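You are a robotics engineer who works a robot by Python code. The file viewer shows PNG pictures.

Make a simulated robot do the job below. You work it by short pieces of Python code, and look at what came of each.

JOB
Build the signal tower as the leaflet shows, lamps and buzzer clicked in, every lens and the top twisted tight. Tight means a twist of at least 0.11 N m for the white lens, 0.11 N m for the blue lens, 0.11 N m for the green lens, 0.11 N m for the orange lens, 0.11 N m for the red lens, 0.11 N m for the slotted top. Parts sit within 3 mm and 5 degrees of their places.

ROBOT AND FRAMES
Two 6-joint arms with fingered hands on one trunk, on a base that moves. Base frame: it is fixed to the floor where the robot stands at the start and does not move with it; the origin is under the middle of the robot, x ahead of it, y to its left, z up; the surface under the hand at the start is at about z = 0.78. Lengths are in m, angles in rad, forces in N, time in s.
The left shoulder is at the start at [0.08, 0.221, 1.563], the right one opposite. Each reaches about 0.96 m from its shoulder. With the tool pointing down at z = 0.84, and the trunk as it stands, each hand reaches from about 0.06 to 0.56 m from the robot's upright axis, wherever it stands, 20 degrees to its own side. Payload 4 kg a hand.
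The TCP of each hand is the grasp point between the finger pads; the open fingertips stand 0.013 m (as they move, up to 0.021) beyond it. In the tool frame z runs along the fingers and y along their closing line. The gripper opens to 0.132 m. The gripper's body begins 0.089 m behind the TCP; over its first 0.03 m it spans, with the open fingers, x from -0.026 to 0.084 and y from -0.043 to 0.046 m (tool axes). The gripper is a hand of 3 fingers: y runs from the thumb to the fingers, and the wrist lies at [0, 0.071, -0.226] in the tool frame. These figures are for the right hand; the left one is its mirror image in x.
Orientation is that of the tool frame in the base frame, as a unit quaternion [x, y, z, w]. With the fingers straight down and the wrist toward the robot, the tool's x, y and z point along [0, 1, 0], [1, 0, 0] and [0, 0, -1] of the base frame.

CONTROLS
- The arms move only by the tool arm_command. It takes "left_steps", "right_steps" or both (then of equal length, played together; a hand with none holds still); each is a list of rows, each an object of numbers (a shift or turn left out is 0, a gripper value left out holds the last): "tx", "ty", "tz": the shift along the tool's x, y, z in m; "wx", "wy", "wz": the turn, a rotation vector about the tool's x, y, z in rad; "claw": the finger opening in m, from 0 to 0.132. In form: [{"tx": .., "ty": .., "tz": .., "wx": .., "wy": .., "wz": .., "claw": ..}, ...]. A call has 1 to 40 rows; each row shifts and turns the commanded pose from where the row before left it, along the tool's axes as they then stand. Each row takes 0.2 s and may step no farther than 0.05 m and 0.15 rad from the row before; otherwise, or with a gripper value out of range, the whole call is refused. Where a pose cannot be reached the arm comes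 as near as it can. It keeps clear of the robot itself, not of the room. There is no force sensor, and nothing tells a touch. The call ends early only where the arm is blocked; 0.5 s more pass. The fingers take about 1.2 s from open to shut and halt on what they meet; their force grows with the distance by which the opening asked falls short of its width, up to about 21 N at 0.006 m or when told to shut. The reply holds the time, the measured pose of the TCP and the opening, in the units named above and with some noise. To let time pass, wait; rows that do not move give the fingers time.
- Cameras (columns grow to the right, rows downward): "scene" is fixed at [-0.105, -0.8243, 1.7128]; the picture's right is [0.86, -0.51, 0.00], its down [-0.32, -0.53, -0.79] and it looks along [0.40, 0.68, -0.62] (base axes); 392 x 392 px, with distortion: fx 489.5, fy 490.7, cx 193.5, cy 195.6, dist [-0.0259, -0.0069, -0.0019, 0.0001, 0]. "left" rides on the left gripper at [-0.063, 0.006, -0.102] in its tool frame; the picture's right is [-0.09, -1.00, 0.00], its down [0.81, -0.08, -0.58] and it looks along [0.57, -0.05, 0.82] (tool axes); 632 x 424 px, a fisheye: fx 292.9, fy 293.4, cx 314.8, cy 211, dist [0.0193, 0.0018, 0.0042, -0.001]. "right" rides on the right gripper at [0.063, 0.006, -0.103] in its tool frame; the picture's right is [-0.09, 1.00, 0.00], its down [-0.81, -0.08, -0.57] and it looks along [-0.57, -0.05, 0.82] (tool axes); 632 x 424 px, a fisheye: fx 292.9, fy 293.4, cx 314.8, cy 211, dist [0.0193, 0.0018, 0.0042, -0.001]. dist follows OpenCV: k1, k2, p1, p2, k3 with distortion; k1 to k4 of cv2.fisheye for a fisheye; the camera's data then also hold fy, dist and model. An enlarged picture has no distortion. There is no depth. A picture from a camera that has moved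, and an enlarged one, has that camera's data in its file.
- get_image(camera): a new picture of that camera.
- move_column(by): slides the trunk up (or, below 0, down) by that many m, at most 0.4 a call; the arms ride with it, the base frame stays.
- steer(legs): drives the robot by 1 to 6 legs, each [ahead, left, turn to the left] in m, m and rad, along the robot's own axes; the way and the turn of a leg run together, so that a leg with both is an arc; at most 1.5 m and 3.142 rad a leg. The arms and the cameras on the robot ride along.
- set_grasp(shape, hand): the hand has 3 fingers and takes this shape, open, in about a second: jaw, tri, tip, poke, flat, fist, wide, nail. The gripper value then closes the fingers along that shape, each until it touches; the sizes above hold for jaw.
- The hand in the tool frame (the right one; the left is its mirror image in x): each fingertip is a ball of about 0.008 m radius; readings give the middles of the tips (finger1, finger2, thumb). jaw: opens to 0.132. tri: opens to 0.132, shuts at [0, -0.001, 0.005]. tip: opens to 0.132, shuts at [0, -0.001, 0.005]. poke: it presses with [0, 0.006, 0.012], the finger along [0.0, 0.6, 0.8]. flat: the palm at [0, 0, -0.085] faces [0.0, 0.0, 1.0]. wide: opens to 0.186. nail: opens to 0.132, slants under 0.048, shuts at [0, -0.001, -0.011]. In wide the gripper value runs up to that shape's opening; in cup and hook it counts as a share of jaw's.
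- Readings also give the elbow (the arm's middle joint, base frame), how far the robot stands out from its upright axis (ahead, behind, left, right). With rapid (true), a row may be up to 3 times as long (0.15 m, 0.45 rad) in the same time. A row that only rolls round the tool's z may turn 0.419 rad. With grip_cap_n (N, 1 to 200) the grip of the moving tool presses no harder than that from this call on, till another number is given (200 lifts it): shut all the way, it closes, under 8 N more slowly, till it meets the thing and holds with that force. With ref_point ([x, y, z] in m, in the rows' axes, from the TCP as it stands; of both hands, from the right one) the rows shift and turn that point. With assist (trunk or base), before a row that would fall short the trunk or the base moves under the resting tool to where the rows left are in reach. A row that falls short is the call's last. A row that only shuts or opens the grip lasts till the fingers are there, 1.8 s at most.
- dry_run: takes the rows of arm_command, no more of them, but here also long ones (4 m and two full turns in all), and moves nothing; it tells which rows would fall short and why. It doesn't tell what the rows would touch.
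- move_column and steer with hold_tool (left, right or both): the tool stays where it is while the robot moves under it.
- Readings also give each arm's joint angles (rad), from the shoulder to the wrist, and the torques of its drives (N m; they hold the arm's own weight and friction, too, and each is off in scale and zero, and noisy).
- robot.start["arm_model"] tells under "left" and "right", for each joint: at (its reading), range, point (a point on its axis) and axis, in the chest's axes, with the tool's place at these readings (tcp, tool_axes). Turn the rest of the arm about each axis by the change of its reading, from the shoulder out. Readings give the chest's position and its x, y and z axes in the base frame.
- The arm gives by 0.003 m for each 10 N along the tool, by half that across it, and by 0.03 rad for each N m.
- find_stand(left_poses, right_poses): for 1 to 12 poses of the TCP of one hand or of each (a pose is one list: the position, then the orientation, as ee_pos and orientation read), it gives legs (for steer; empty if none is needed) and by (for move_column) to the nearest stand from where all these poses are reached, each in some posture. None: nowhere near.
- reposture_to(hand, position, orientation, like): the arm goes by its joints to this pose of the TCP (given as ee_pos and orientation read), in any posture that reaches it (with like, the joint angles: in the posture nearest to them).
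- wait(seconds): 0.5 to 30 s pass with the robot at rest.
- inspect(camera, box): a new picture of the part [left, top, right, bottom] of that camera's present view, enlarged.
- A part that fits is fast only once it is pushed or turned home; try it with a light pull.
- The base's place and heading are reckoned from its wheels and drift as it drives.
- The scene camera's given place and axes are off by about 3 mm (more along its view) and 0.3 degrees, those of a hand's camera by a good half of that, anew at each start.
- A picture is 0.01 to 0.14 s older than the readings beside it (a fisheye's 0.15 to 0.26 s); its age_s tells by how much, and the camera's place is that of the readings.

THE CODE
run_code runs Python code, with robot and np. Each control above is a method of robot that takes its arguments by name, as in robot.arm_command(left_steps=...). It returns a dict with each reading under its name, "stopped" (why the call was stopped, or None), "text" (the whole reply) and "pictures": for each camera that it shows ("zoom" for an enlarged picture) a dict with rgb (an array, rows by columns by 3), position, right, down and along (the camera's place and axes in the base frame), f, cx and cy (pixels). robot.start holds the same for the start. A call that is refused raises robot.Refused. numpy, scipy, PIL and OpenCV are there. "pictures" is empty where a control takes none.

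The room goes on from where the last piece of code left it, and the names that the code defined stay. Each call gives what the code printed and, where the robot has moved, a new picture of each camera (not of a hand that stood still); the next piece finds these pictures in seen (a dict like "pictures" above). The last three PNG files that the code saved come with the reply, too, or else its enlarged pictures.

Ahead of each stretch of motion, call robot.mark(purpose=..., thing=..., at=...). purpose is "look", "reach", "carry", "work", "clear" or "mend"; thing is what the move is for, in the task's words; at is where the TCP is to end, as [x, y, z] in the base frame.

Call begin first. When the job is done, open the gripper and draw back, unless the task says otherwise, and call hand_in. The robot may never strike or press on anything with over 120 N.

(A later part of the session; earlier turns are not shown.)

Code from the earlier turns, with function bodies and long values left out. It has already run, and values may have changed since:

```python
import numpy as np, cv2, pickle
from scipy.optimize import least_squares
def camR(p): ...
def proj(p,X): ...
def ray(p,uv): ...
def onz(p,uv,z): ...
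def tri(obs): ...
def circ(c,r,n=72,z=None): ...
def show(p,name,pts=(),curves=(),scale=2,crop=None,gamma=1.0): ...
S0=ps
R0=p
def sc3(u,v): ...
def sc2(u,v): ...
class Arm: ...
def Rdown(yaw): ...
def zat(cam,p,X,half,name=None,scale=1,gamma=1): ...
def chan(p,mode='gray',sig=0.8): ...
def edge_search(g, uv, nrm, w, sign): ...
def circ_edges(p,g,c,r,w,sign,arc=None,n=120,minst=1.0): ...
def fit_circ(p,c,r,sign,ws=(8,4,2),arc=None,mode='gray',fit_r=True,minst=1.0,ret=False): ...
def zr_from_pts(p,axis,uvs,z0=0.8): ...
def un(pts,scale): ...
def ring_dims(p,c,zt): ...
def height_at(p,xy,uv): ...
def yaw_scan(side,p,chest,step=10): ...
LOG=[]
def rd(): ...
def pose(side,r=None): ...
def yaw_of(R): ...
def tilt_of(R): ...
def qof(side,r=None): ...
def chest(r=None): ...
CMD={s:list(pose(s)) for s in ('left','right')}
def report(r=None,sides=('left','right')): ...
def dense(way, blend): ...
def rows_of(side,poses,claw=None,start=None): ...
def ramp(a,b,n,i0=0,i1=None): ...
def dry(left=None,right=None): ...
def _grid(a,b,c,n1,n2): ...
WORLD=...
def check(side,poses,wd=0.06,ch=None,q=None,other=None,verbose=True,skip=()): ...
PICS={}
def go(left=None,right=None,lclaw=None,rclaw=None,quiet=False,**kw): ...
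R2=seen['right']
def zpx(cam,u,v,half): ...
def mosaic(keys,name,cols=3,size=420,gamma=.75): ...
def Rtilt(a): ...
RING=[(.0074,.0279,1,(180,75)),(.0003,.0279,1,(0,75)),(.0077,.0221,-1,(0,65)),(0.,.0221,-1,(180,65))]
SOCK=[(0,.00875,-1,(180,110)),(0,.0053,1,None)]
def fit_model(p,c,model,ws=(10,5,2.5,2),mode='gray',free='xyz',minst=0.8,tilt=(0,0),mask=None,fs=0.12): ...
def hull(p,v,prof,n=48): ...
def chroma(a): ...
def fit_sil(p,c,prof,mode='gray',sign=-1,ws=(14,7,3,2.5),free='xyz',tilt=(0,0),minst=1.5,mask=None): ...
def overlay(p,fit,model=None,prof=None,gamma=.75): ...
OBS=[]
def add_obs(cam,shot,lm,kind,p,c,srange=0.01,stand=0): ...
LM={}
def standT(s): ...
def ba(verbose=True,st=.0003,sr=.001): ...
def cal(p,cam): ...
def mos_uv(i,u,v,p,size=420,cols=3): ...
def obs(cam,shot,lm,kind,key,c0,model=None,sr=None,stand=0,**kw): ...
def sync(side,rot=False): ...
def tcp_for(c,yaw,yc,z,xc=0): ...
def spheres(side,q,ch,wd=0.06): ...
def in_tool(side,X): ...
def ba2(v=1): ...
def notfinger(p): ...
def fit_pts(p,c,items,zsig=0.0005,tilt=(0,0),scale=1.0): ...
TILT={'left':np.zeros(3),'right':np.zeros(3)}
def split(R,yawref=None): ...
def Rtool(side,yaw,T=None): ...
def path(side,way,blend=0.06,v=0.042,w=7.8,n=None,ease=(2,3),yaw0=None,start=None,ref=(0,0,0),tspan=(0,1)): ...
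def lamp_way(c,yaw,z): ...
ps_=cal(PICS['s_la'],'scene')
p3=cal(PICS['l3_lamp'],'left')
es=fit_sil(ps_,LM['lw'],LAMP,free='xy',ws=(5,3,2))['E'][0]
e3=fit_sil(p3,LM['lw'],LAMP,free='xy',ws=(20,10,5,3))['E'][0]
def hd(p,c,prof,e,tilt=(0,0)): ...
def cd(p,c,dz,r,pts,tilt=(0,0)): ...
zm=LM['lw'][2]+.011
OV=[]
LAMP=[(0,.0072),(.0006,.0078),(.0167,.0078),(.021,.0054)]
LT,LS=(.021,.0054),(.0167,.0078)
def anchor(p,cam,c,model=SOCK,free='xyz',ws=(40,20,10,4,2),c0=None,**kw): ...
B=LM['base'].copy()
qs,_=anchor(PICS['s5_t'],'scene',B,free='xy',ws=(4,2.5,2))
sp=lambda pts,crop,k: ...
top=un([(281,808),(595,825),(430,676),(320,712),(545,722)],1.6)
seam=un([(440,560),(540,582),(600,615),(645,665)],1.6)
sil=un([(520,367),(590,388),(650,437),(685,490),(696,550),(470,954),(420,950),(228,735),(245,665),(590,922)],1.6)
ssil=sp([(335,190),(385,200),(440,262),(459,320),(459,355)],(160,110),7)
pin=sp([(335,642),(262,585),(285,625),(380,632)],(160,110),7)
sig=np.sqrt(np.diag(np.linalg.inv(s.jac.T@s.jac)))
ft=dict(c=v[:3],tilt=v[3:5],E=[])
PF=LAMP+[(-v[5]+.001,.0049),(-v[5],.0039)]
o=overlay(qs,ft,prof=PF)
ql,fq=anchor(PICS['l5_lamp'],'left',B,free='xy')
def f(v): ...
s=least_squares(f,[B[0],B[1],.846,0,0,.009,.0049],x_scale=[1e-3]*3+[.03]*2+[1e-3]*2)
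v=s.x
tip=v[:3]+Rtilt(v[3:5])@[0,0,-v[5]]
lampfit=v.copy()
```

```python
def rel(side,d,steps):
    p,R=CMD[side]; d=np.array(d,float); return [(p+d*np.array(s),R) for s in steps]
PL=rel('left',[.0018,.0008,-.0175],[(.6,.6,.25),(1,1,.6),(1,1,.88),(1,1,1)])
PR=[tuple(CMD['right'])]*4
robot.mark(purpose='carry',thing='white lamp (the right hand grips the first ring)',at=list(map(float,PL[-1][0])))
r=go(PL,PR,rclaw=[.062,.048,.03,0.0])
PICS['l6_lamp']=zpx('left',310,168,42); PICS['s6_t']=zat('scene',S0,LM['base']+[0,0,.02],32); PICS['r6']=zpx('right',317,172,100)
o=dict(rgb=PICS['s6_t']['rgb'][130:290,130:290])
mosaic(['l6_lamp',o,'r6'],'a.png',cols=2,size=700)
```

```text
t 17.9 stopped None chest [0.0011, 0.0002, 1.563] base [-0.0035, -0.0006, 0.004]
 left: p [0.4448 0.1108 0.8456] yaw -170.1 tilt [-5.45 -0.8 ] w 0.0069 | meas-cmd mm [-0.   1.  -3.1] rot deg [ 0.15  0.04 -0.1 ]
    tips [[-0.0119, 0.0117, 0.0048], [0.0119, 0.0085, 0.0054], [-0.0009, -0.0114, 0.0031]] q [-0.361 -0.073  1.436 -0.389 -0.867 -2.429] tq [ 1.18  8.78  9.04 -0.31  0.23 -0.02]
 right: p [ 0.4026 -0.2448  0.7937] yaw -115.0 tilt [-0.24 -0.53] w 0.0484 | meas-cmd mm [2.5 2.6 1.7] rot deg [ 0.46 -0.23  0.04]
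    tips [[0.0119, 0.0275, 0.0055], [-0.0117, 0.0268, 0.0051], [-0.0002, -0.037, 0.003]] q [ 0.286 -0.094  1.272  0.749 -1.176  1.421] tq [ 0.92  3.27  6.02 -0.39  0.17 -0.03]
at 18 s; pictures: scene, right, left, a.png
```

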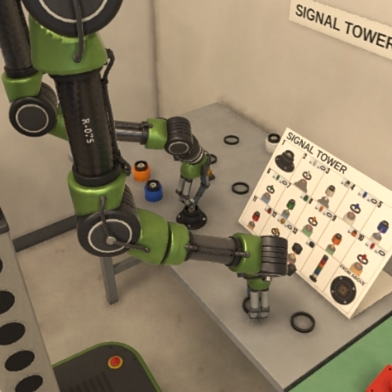

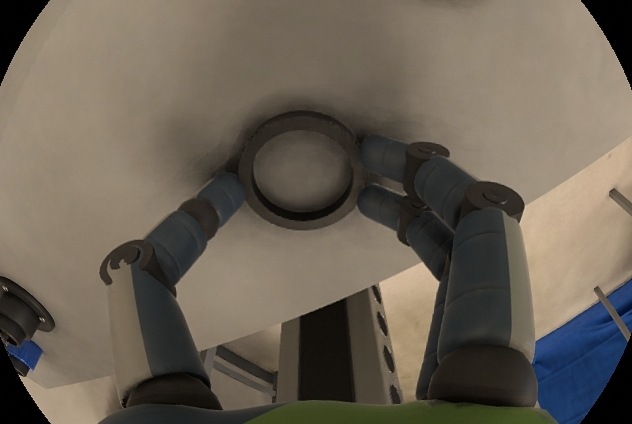

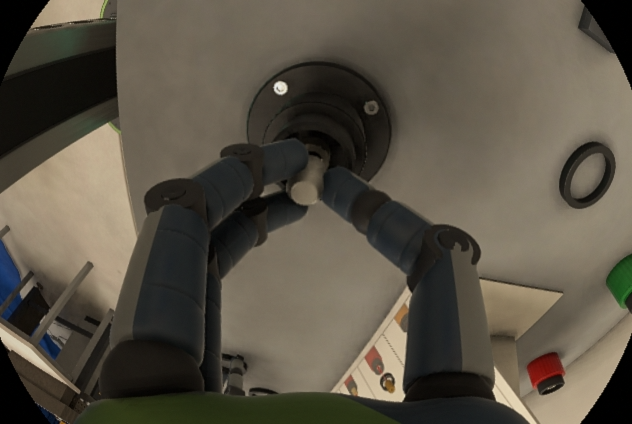

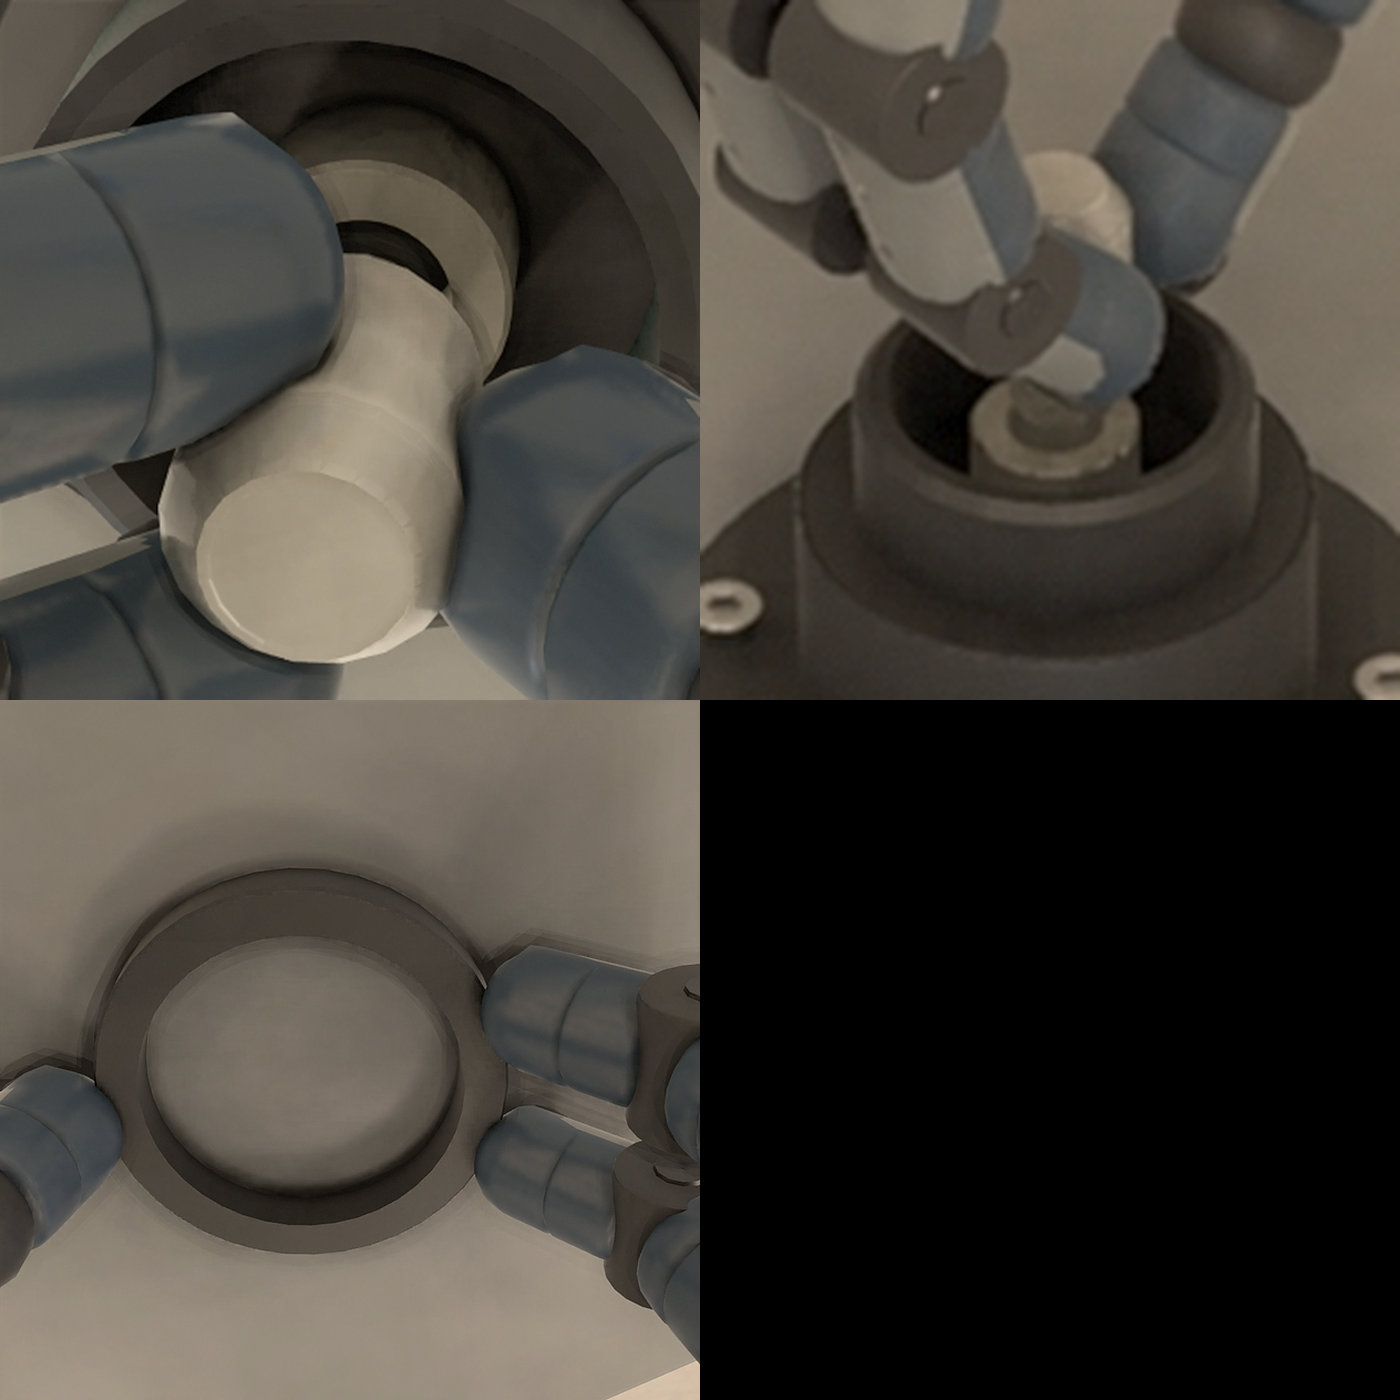

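```python
SOCK=[(0,.0089,-1,(180,110)),(0,.00538,1,None)]
def shifted(p,like,d):
    q=dict(p); q['position']=np.array(like['position'])+np.array(d)
    for k in ('right','down','along'): q[k]=like[k]
    return q
d=np.array([.0018,.0008,-.0175]); q6=shifted(PICS['l6_lamp'],ql,d)
f=fit_model(q6,B,[(0,.00538,1,(25,35)),(0,.0089,-1,(75,35))],free='xy',ws=(20,10,4,2),mode='sqrt'); print('socket seen minus expected',(f['c']-B)*1000,f['q'],f['n'],f['inl'])
NECK=[(.005,.0176,1,(0,75))]
f2=fit_model(q6,B,NECK,free='xy',ws=(20,10,4,2),mode='sqrt',minst=.3); print((f2['c']-B)*1000,f2['q'],f2['n'],f2['inl'])
qs6,_=anchor(PICS['s6_t'],'scene',B,model=[(0,.0089,-1,(90,25)),(0,.0089,-1,(-90,25)),(0,.00538,1,(0,70))],free='xy',ws=(3,2))
ft=dict(c=lampfit[:3]+d,tilt=lampfit[3:5],E=[]); PF=[LAMP[-1],(-.0092,.0041)]
show(qs,'b.png',curves=[]) if False else None
qs6=shifted(PICS['s6_t'],qs,[0,0,0])
show(qs6,'b.png',curves=[circ(ft['c']+[0,0,.021],.0054,30),circ(ft['c']+[0,0,-.0092],.0041,30),circ(B,.0054,30)],crop=(170,150,250,260),scale=8,gamma=.7)
mosaic([overlay(q6,f,[(0,.00538),(0,.0089),(.005,.0176)])],'a.png',cols=1,size=800)
```

```text
socket seen minus expected [-0.4003 -0.1842  0.    ] 0.009854561577414891 50 1.0
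[-0.3996  0.2315  0.    ] 0.03150166105101923 57 1.0
anchor scene [-0.04 -0.04  0.  ] q 0.116 n 240 inl 0.95
at 18 s; pictures: b.png, a.png
```

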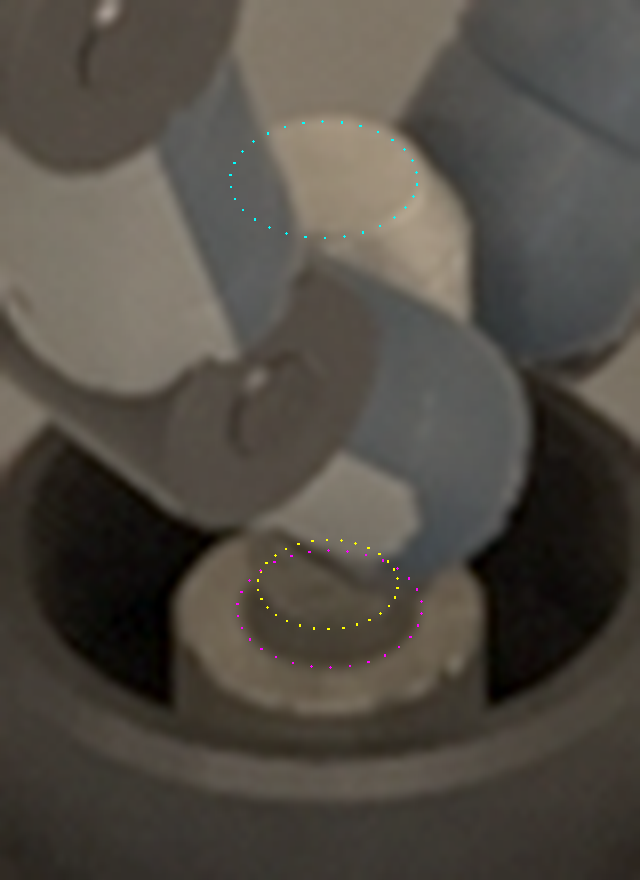

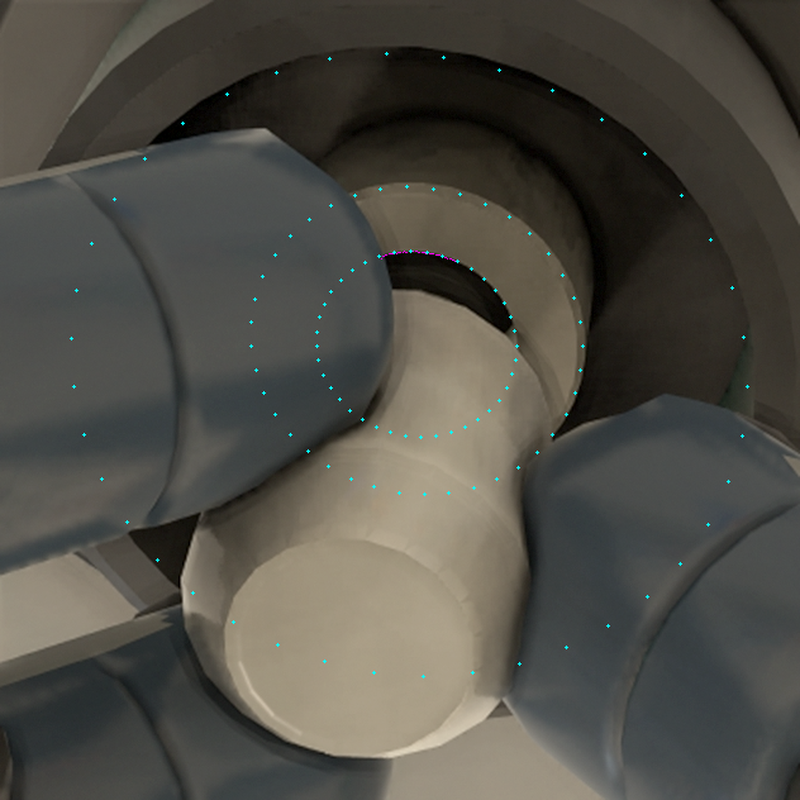

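```python
PL=rel('left',[-.0003,0,-.015],[(1,1,.12),(1,1,.3),(1,1,.5),(1,1,.7),(1,1,.87),(1,1,1)])
robot.mark(purpose='work',thing='white lamp: press it into the socket',at=list(map(float,PL[-1][0])))
r=go(PL)
PICS['l7_lamp']=zpx('left',310,168,42); PICS['s7_t']=zat('scene',S0,LM['base']+[0,0,.02],32)
qs7=shifted(PICS['s7_t'],qs,[0,0,0])
show(qs7,'b.png',curves=[circ(B+[0,0,.021],.0054,30),circ(B,.0054,30)],crop=(160,140,260,270),scale=7,gamma=.7)
mosaic(['l7_lamp'],'a.png',cols=1,size=700)
```

```text
t 19.6 stopped None chest [-0.0006, 0.0, 1.5626] base [-0.0035, -0.0006, 0.004]
 left: p [0.445  0.1098 0.8366] yaw -170.0 tilt [-5.13 -0.77] w 0.0068 | meas-cmd mm [ 0.5 -0.   2.9] rot deg [ 0.18 -0.28 -0.01]
    tips [[-0.0119, 0.0117, 0.0048], [0.0115, 0.0102, 0.0055], [0.0005, -0.01, 0.0031]] q [-0.361 -0.059  1.388 -0.407 -0.831 -2.407] tq [ 0.41  6.33  5.41 -0.26  0.68  0.29]
at 20 s; pictures: scene, left, b.png, a.png
```

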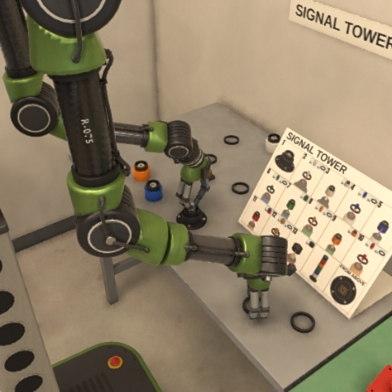

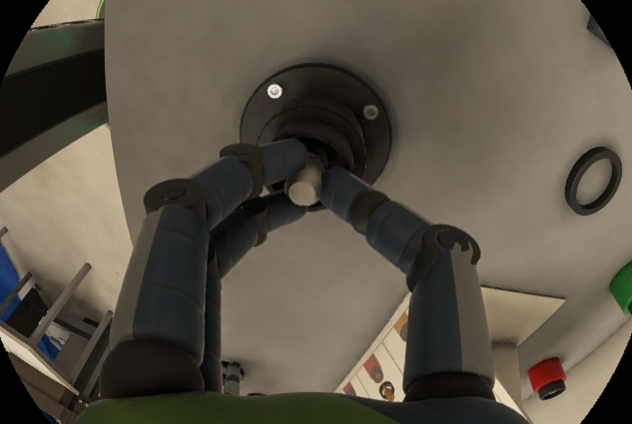

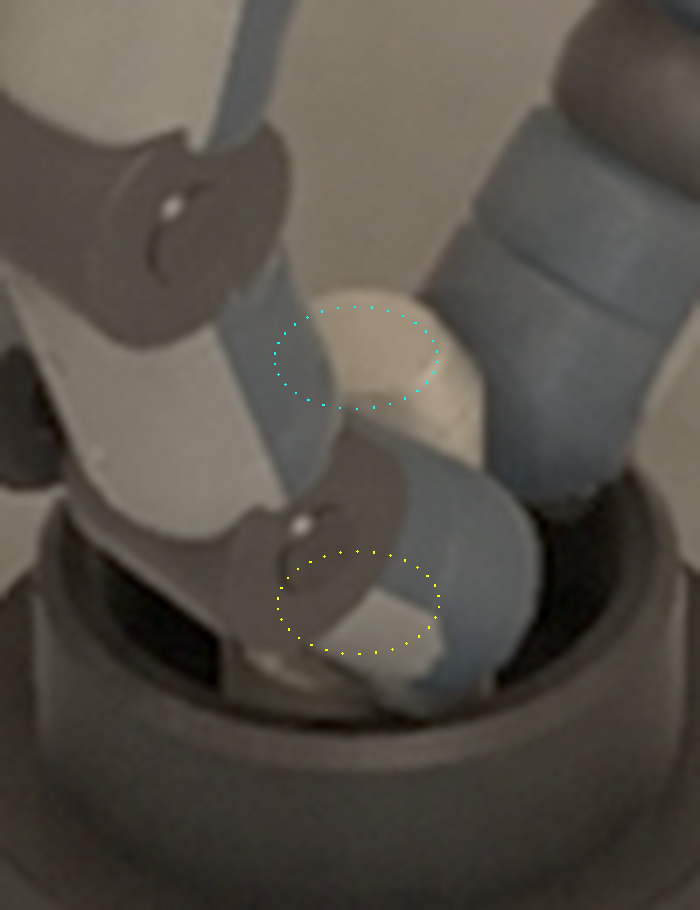

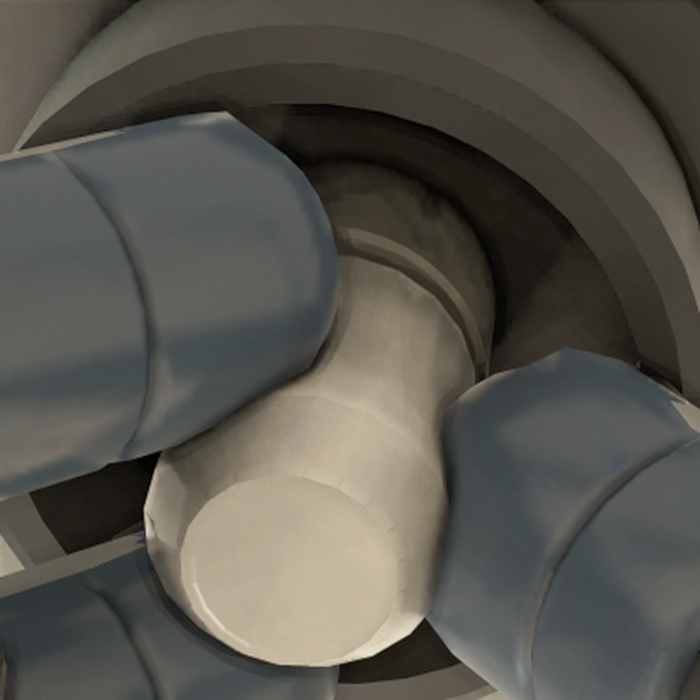

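```python
PL=rel('left',[0,0,.0075],[(0,0,.4),(0,0,.55),(0,0,1)])
robot.mark(purpose='work',thing='white lamp: take it higher to press it home',at=list(map(float,PL[-1][0])))
r=go(PL,lclaw=[None,.017,.017])
PICS['l8_lamp']=zpx('left',310,168,42); PICS['s8_t']=zat('scene',S0,LM['base']+[0,0,.02],32)
qs8=shifted(PICS['s8_t'],qs,[0,0,0])
show(qs8,'b.png',curves=[circ(B+[0,0,.021],.0054,30),circ(B,.0054,30)],crop=(160,140,260,270),scale=7,gamma=.7)
mosaic(['l8_lamp'],'a.png',cols=1,size=948)
```

```text
t 20.8 stopped None chest [0.0024, 0.0002, 1.5637] base [-0.0035, -0.0006, 0.004]
 left: p [0.4454 0.1106 0.8404] yaw -170.2 tilt [-5.37 -0.87] w 0.0169 | meas-cmd mm [ 0.9  0.8 -0.8] rot deg [ 0.07 -0.04 -0.17]
    tips [[-0.0122, 0.0161, 0.0049], [0.0128, 0.0147, 0.0046], [-0.0007, -0.0151, 0.0029]] q [-0.361 -0.066  1.407 -0.4   -0.845 -2.416] tq [ 1.1   9.22  8.34 -0.3   0.24  0.08]
at 21 s; pictures: scene, left, b.png, a.png
```

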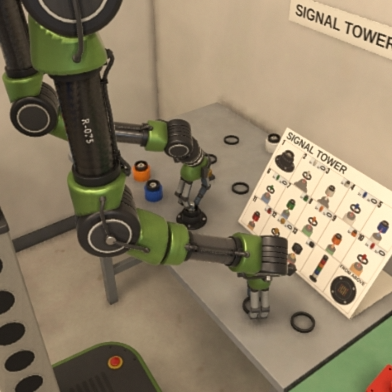

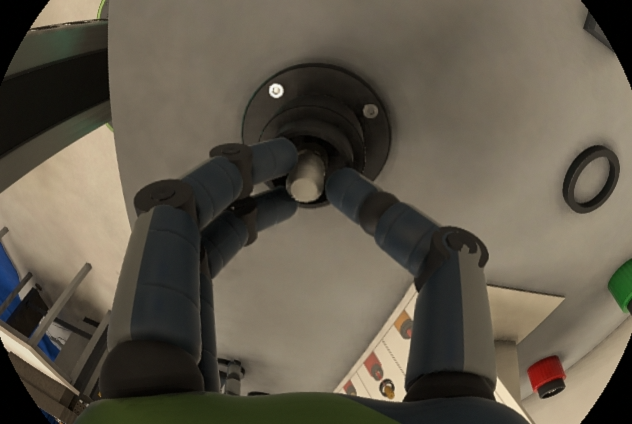

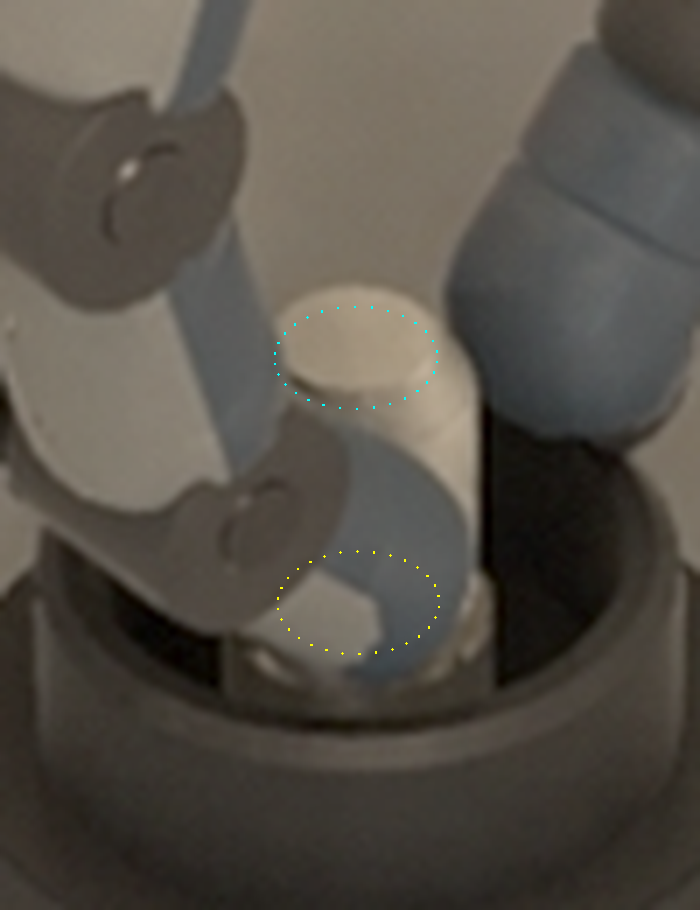

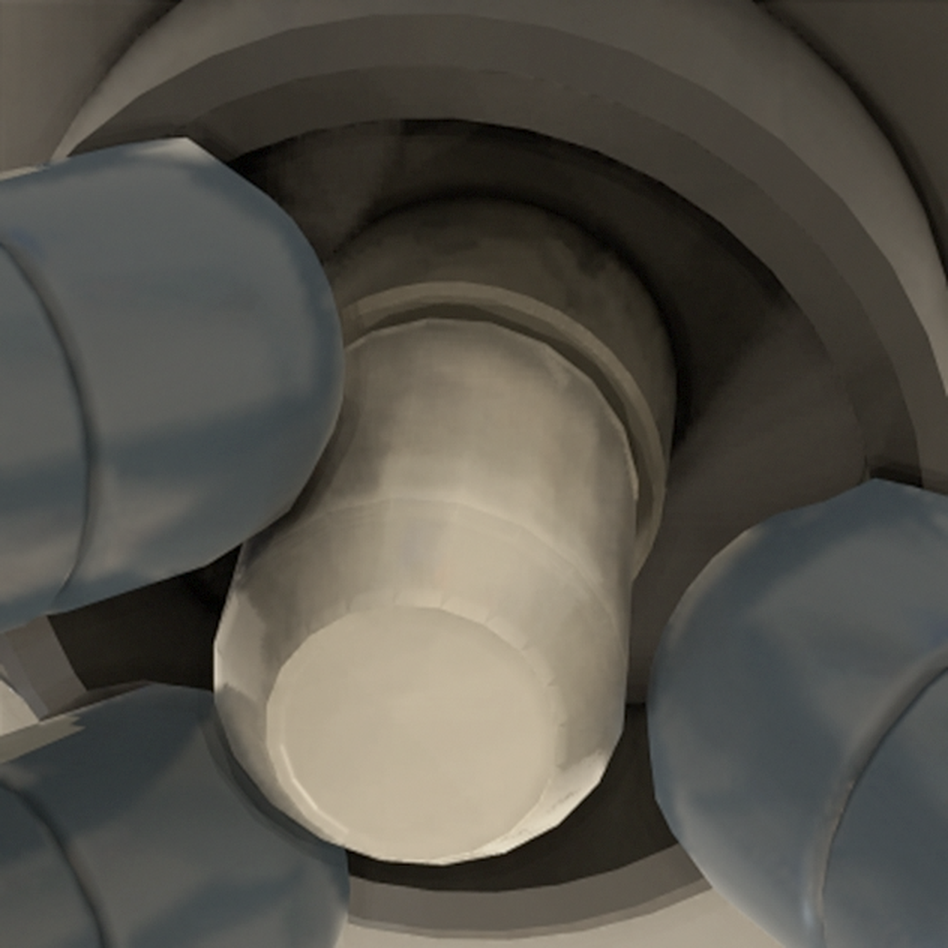

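```python
PL=[tuple(CMD['left'])]+rel('left',[0,0,-.008],[(0,0,.3),(0,0,.6),(0,0,.85),(0,0,1)])
robot.mark(purpose='work',thing='white lamp: press it home',at=list(map(float,PL[-1][0])))
r=go(PL,lclaw=[0,None,None,None,None],grip_cap_n=20)
PICS['l9_lamp']=zpx('left',310,168,42); PICS['s9_t']=zat('scene',S0,LM['base']+[0,0,.02],32)
qs9=shifted(PICS['s9_t'],qs,[0,0,0])
show(qs9,'b.png',curves=[circ(B+[0,0,.021],.0054,30),circ(B,.0054,30)],crop=(160,140,260,270),scale=7,gamma=.7)
mosaic(['l9_lamp'],'a.png',cols=1,size=948)
```

```text
t 22.7 stopped None chest [-0.0003, -0.0, 1.5643] base [-0.0035, -0.0006, 0.004]
 left: p [0.4452 0.1099 0.8367] yaw -170.2 tilt [-5.3  -0.78] w 0.0088 | meas-cmd mm [0.7 0.1 3.5] rot deg [ 0.16 -0.11 -0.18]
    tips [[-0.0129, 0.0117, 0.0053], [0.0123, 0.0088, 0.004], [-0.0002, -0.0084, 0.0022]] q [-0.361 -0.059  1.388 -0.405 -0.834 -2.41 ] tq [ 1.61  6.71  3.88 -0.13  0.56  0.31]
at 23 s; pictures: scene, left, b.png, a.png
```

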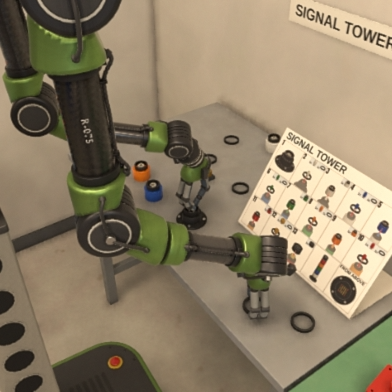

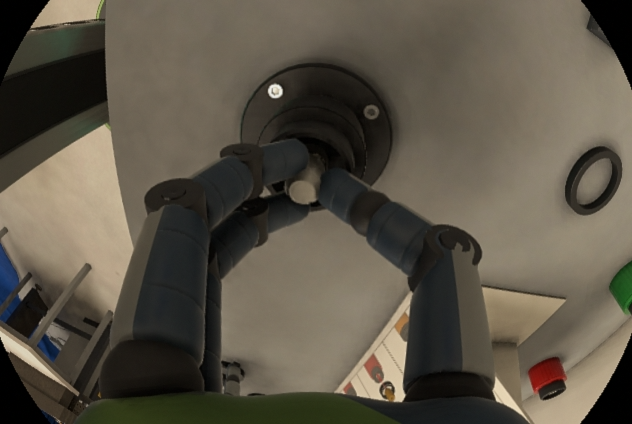

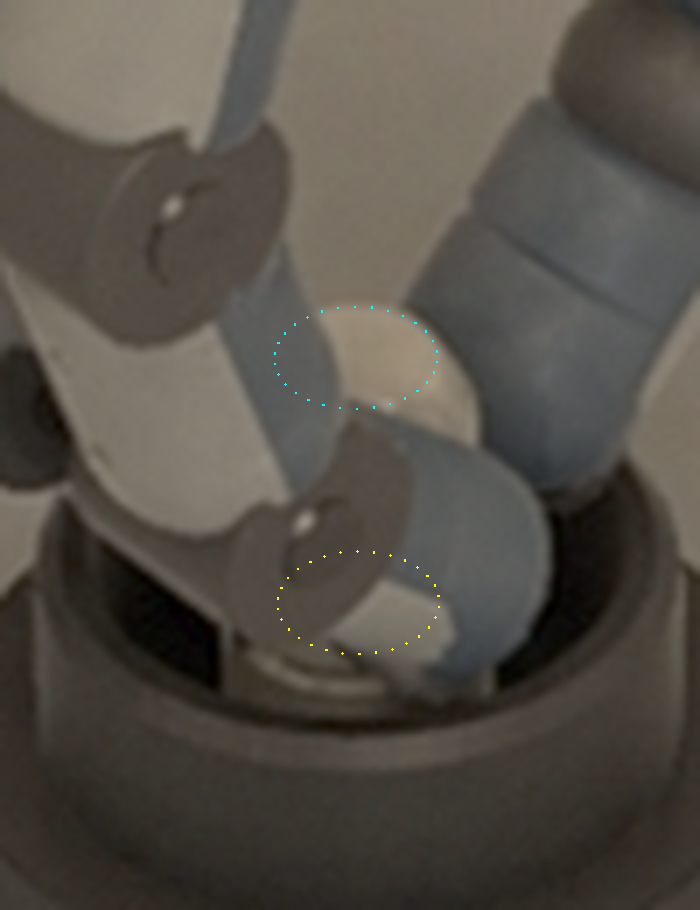

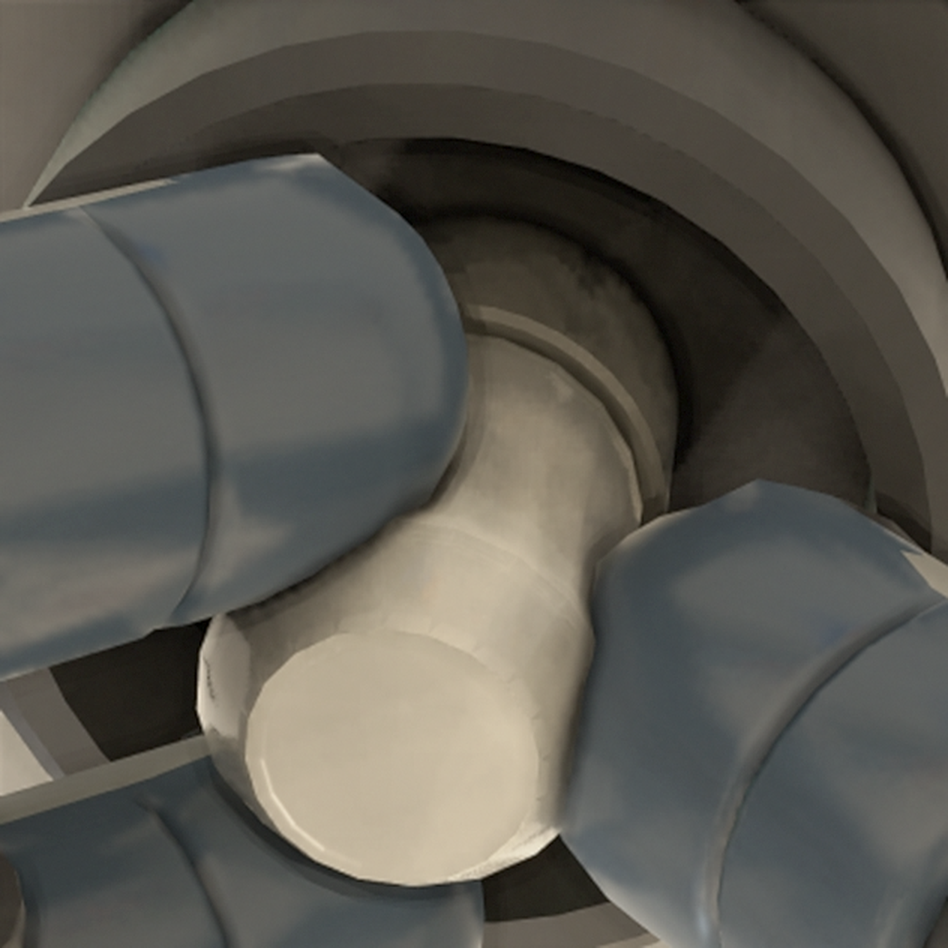

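```python
PL=rel('left',[0,0,.0085],[(0,0,.3),(0,0,.55),(0,0,.8),(0,0,1)])
robot.mark(purpose='work',thing='white lamp: light pull to check the click',at=list(map(float,PL[-1][0])))
r=go(PL,grip_cap_n=3)
PICS['l10_lamp']=zpx('left',310,168,42); PICS['s10_t']=zat('scene',S0,LM['base']+[0,0,.02],32)
qs9=shifted(PICS['s10_t'],qs,[0,0,0])
show(qs9,'b.png',curves=[circ(B+[0,0,.021],.0054,30),circ(B,.0054,30)],crop=(160,140,260,270),scale=7,gamma=.7)
mosaic(['l10_lamp'],'a.png',cols=1,size=948)
```

```text
t 24.1 stopped None chest [0.0013, 0.001, 1.5634] base [-0.0035, -0.0006, 0.004]
 left: p [0.4448 0.1095 0.839 ] yaw -170.1 tilt [-5.29 -0.78] w 0.0071 | meas-cmd mm [ 0.3 -0.3 -2.7] rot deg [ 0.16 -0.12 -0.1 ]
    tips [[-0.0129, 0.0126, 0.0064], [0.0117, 0.0085, 0.0052], [0.0001, -0.0123, 0.0029]] q [-0.363 -0.066  1.403 -0.403 -0.843 -2.412] tq [ 0.96 11.19  9.9  -0.71  0.37  0.06]
at 24 s; pictures: scene, b.png, a.png
```

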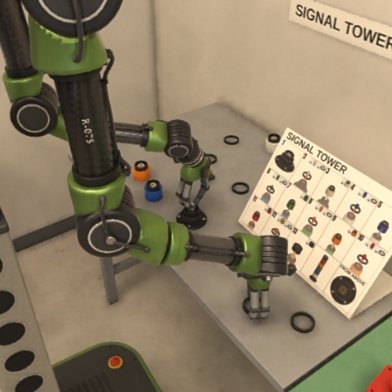

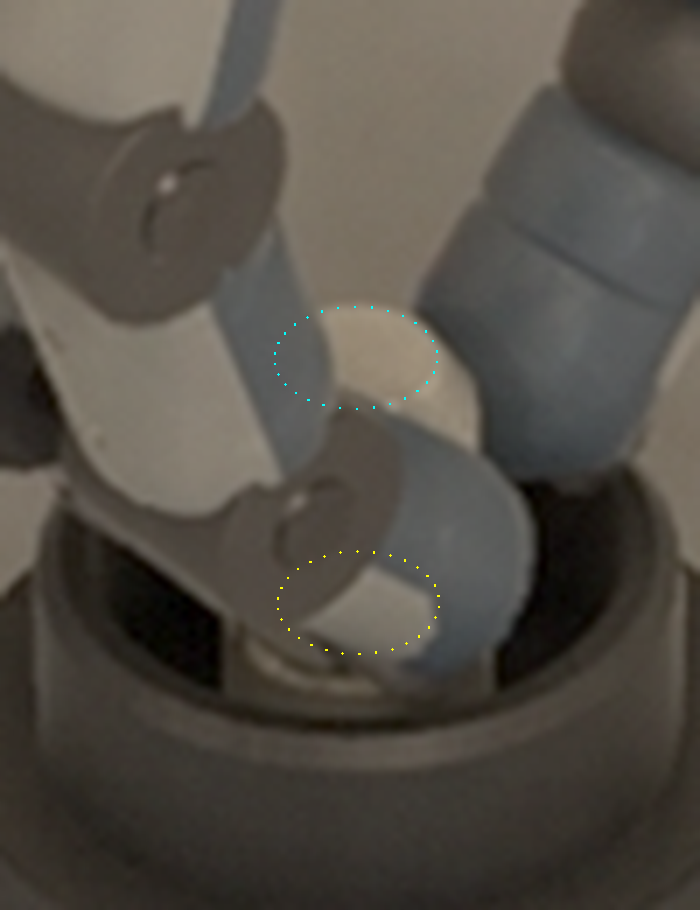

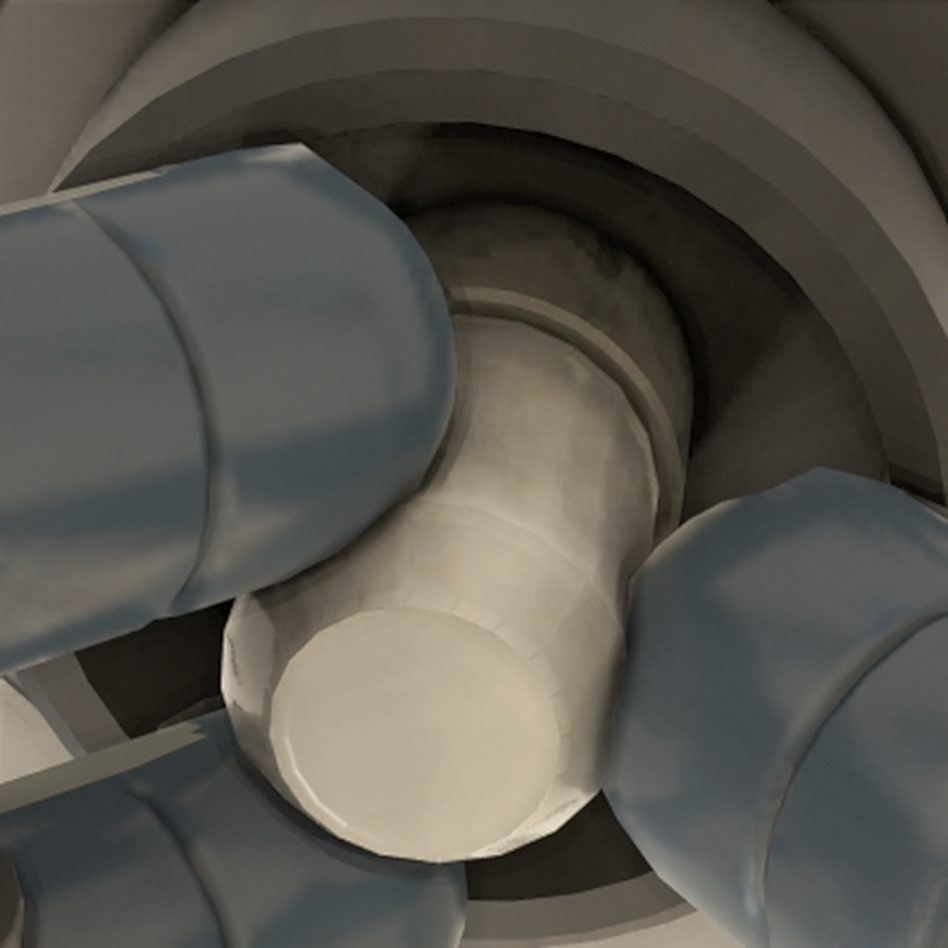

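```python
WORLD['tower']=[B[0],B[1],.84]
TILT['left']=np.zeros(3)
p0=CMD['left'][0]
PL=[tuple(CMD['left'])]+path('left',[(p0[0],p0[1],.89,-170),(.55,.25,.99,-155),(.70,.288,1.03,-140)],blend=[.03,.1])
REFR=np.array([0,-.004,.0138])
p0=CMD['right'][0]+CMD['right'][1]@REFR
PR=path('right',[(p0[0],p0[1],.83,-115),(B[0]-.01,B[1]-.1,.868,-112),(B[0],B[1],.866,-110),(B[0],B[1],.833,-110)],blend=[.03,.05,.015],ref=REFR,ease=(5,4))
print(len(PL),len(PR)); print(np.array([p for p,R in PR]))
ql_=check('left',PL,.05,verbose=False); qr=check('right',PR,.05,other=ql_); ql_=check('left',PL,.05,other=qr)
dry(PL,PR)
```

```text
13 15
[[ 0.4001 -0.2474  0.7961]
 [ 0.4001 -0.2474  0.8083]
 [ 0.4003 -0.2452  0.8284]
 [ 0.4025 -0.225   0.8468]
 [ 0.4064 -0.189   0.8526]
 [ 0.4108 -0.1489  0.8586]
 [ 0.4151 -0.1089  0.8647]
 [ 0.4194 -0.0688  0.8707]
 [ 0.4238 -0.0287  0.8765]
 [ 0.4281  0.0116  0.8801]
 [ 0.4322  0.0521  0.8809]
 [ 0.4358  0.0876  0.8802]
 [ 0.4377  0.1057  0.8672]
 [ 0.4377  0.1058  0.852 ]
 [ 0.4377  0.1058  0.8469]]
right: n=15 ikerr 0.0000 margin 0.637 (6, 11) maxdq 0.13 qend [-0.67  0.2   1.1   0.5  -0.76  2.32] {'tower': (-0.006, 'finger', 14)}
left: n=13 ikerr 0.0000 margin 0.357 (6, 6) maxdq 0.13 qend [ 0.04  0.54  1.12 -0.45 -1.12 -2.4 ] {'tower': (-0.006, 'finger', 0)}
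dry: every row is in reach
left fingertips at the last pose, as now bent (base frame): [[0.683, 0.289, 1.023], [0.701, 0.272, 1.024], [0.709, 0.295, 1.026]]
right fingertips at the last pose, as now bent (base frame): [[0.439, 0.077, 0.843], [0.417, 0.086, 0.843], [0.45, 0.143, 0.843]]
at 24 s; pictures: scene
```

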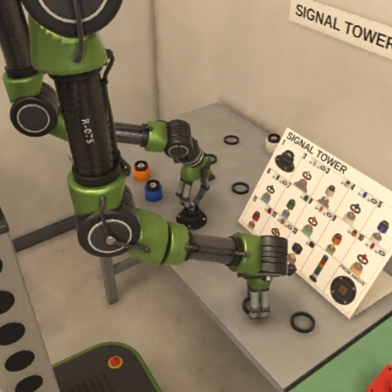

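```python
PR1=path('right',[(p0[0],p0[1],.83,-115),(B[0]-.015,B[1]-.14,.86,-112)],blend=.03,ref=REFR,ease=(7,3),n=len(PL))
print(np.array([p for p,R in PR1])[:,2])
robot.mark(purpose='carry',thing='first ring (the left hand lets go of the white lamp and draws back)',at=list(map(float,PR[-1][0])))
r=go(PL,PR1,lclaw=[.03,.03,.035]+ramp(.035,.074,len(PL)-3,0,6))
L11=robot.get_image(camera='left')['pictures']['left']; R11=robot.get_image(camera='right')['pictures']['right']
PICS['r11_ring']=zpx('right',305,172,80); PICS['l11_back']=zpx('left',290,330,70); PICS['s11']=zat('scene',S0,PR1[-1][0],40)
mosaic(['r11_ring','l11_back','s11'],'a.png',cols=2,size=700)
```

```text
[0.7943 0.8012 0.8128 0.8287 0.8439 0.8495 0.8537 0.8582 0.8627 0.8671
 0.8709 0.8731 0.8739]
t 27.5 stopped None chest [0.0032, 0.0003, 1.5628] base [-0.0035, -0.0006, 0.004]
 left: p [0.6999 0.287  1.0277] yaw -140.1 tilt [-0.01  0.26] w 0.0732 | meas-cmd mm [-0.1 -1.  -2.3] rot deg [ 0.26  0.01 -0.05]
    tips [[-0.0118, 0.0447, 0.005], [0.0119, 0.0455, 0.0049], [0.0, -0.0458, 0.0037]] q [ 0.033  0.518  1.159 -0.456 -1.133 -2.398] tq [ 0.39 24.68  9.84 -0.55  0.34  0.11]
 right: p [ 0.4211 -0.0325  0.8735] yaw -111.8 tilt [-0.67 -1.04] w 0.0 | meas-cmd mm [-1.4  1.6 -0.4] rot deg [-0.02  0.26  0.21]
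    tips [[0.0123, 0.0007, 0.0044], [-0.0122, 0.0004, 0.0042], [-0.0004, -0.0039, 0.0017]] q [-0.384 -0.086  1.518  0.567 -1.004  2.131] tq [ 1.1   6.74  8.74  0.57  0.24 -0.08]
at 27 s; pictures: scene, right, left, a.png
```

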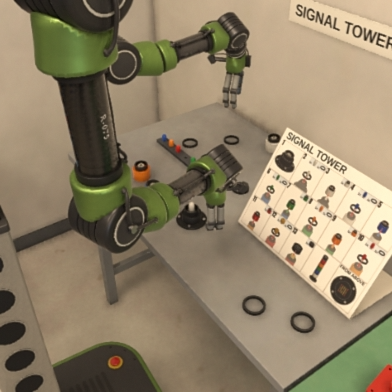

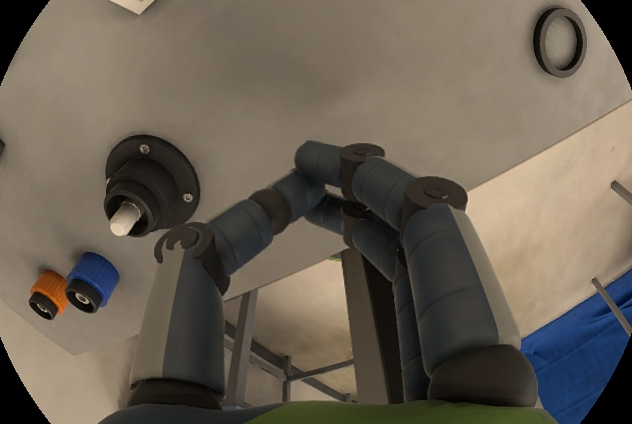

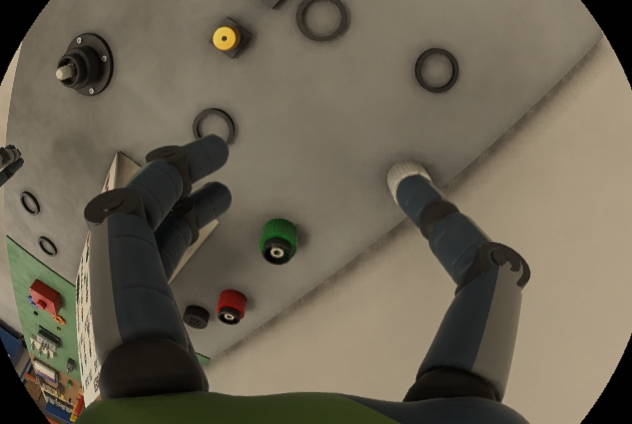

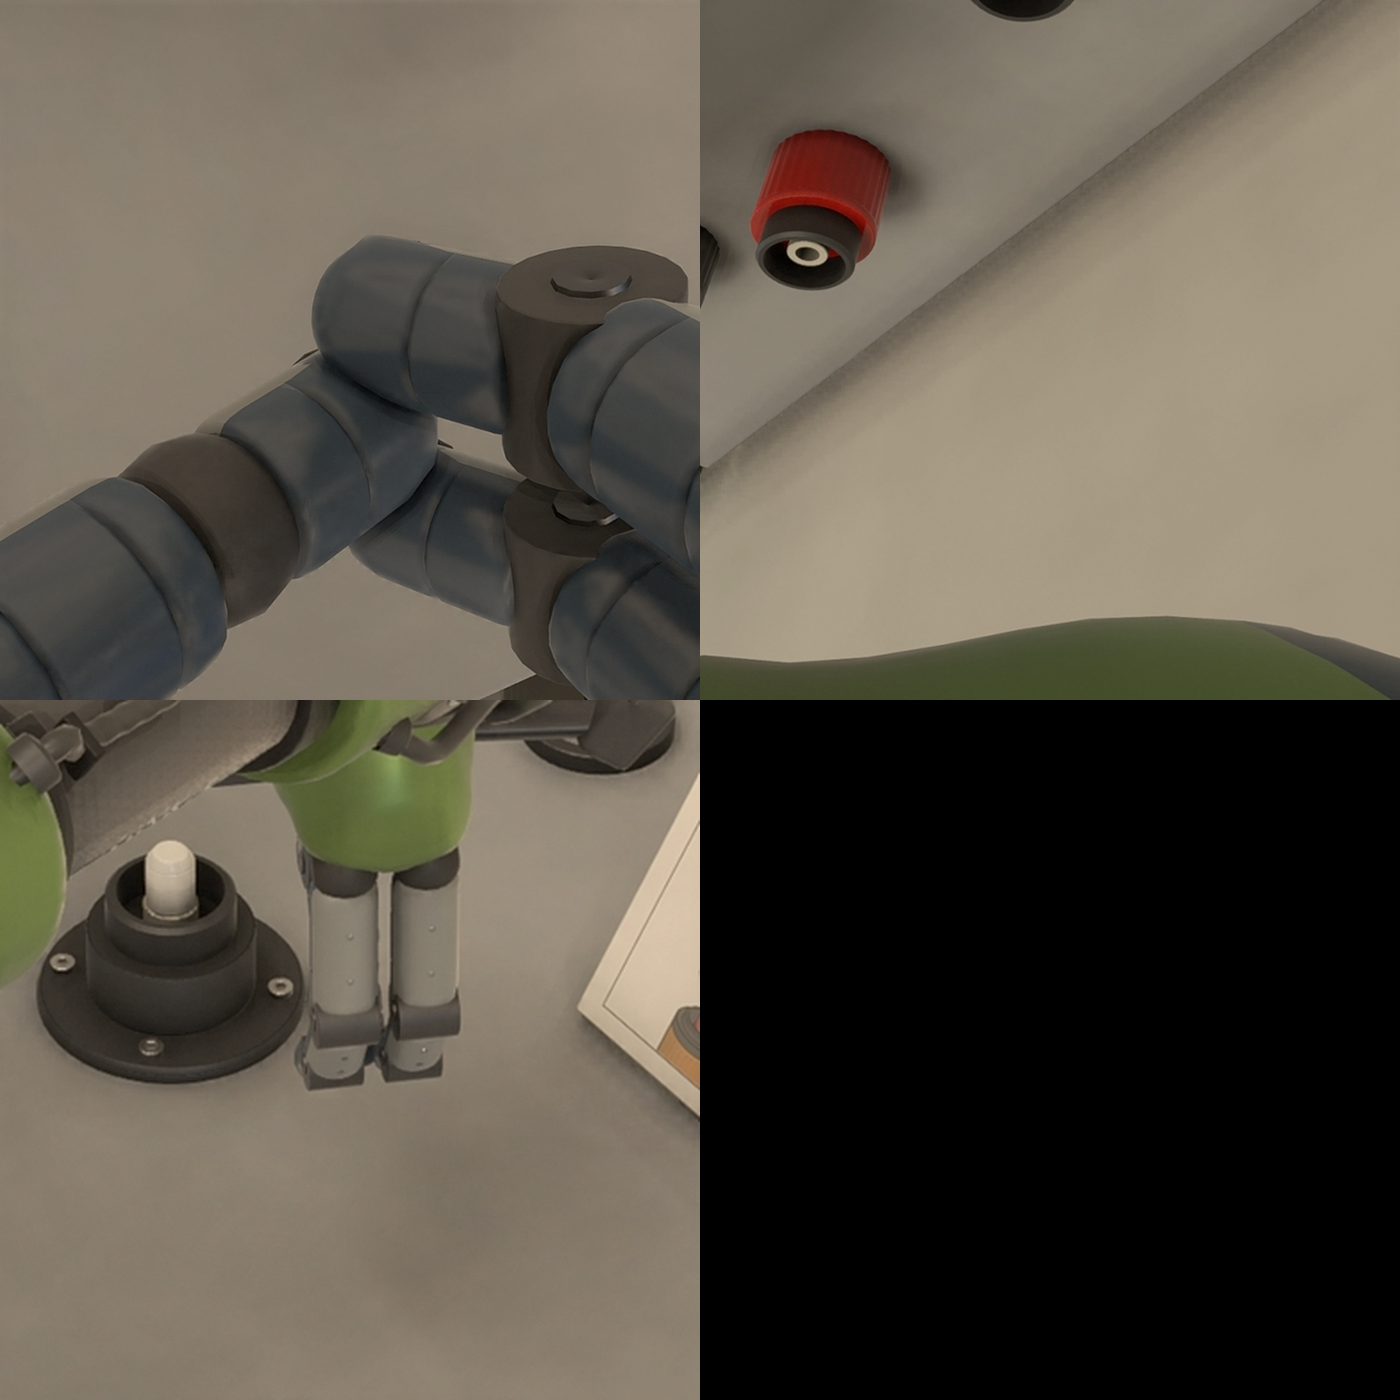

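```python
PICS['s11_rA']=zpx('scene',254,305,32); pc=cal(PICS['s11_rA'],'scene')
c0=onz(cal(S0,'scene'),(254,305),.784); c0[2]=LM['zt']
f=fit_model(pc,c0,RING,free='xy',ws=(14,7,3,2)); print('ring now',f['c'],f['q'],f['inl']); rA_new=f['c']
PICS['l11_top']=zpx('left',213,312,36); show(PICS['l11_top'],'b.png',scale=1.5,gamma=.6)
# knuckles in the tool frame
def tool_cam(side,p,r_):
    P,R=pose(side,r_); q=cal(p,side); q['position']=R.T@(q['position']-P)
    for k in ('right','down','along'): q[k]=R.T@q[k]
    return q
def onx(p,uv,x):
    d=ray(p,uv)[0]; o=p['position']; return o+d*(x-o[0])/d[0]
q=tool_cam('right',R2,LOG[1]); print('w .076 distal knuckle',onx(q,(465,153),.023),'middle',onx(q,(522,205),.024),'tip',onx(q,(421,150),.012))
q=tool_cam('right',R0,robot.start); print('w .132 distal knuckle',onx(q,(500,152),.023),'middle',onx(q,(524,203),.024),'tip',onx(q,(479,148),.012))
q=tool_cam('right',R11,LOG[-1]); print('w 0 distal knuckle',onx(q,(362,151),.023),'middle',onx(q,(436,193),.024),'tip',onx(q,(313,157),.012))
show(PICS['r6'],'a.png',scale=1.8,gamma=.6)
show(PICS['s5_t'],'c.png',crop=(90,20,330,220),scale=4.5,gamma=.7)
```

```text
ring now [ 0.4045 -0.242   0.7786] 0.12903254729848546 0.5691823899371069
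w .076 distal knuckle [ 0.023   0.0514 -0.0229] middle [ 0.024   0.0529 -0.0539] tip [0.012  0.0461 0.0043]
w .132 distal knuckle [ 0.023   0.0628 -0.0219] middle [ 0.024   0.0513 -0.0524] tip [0.012  0.0715 0.0059]
w 0 distal knuckle [ 0.023   0.0183 -0.0176] middle [ 0.024   0.0322 -0.0461] tip [0.012  0.0018 0.0049]
at 27 s; pictures: b.png, a.png, c.png
```

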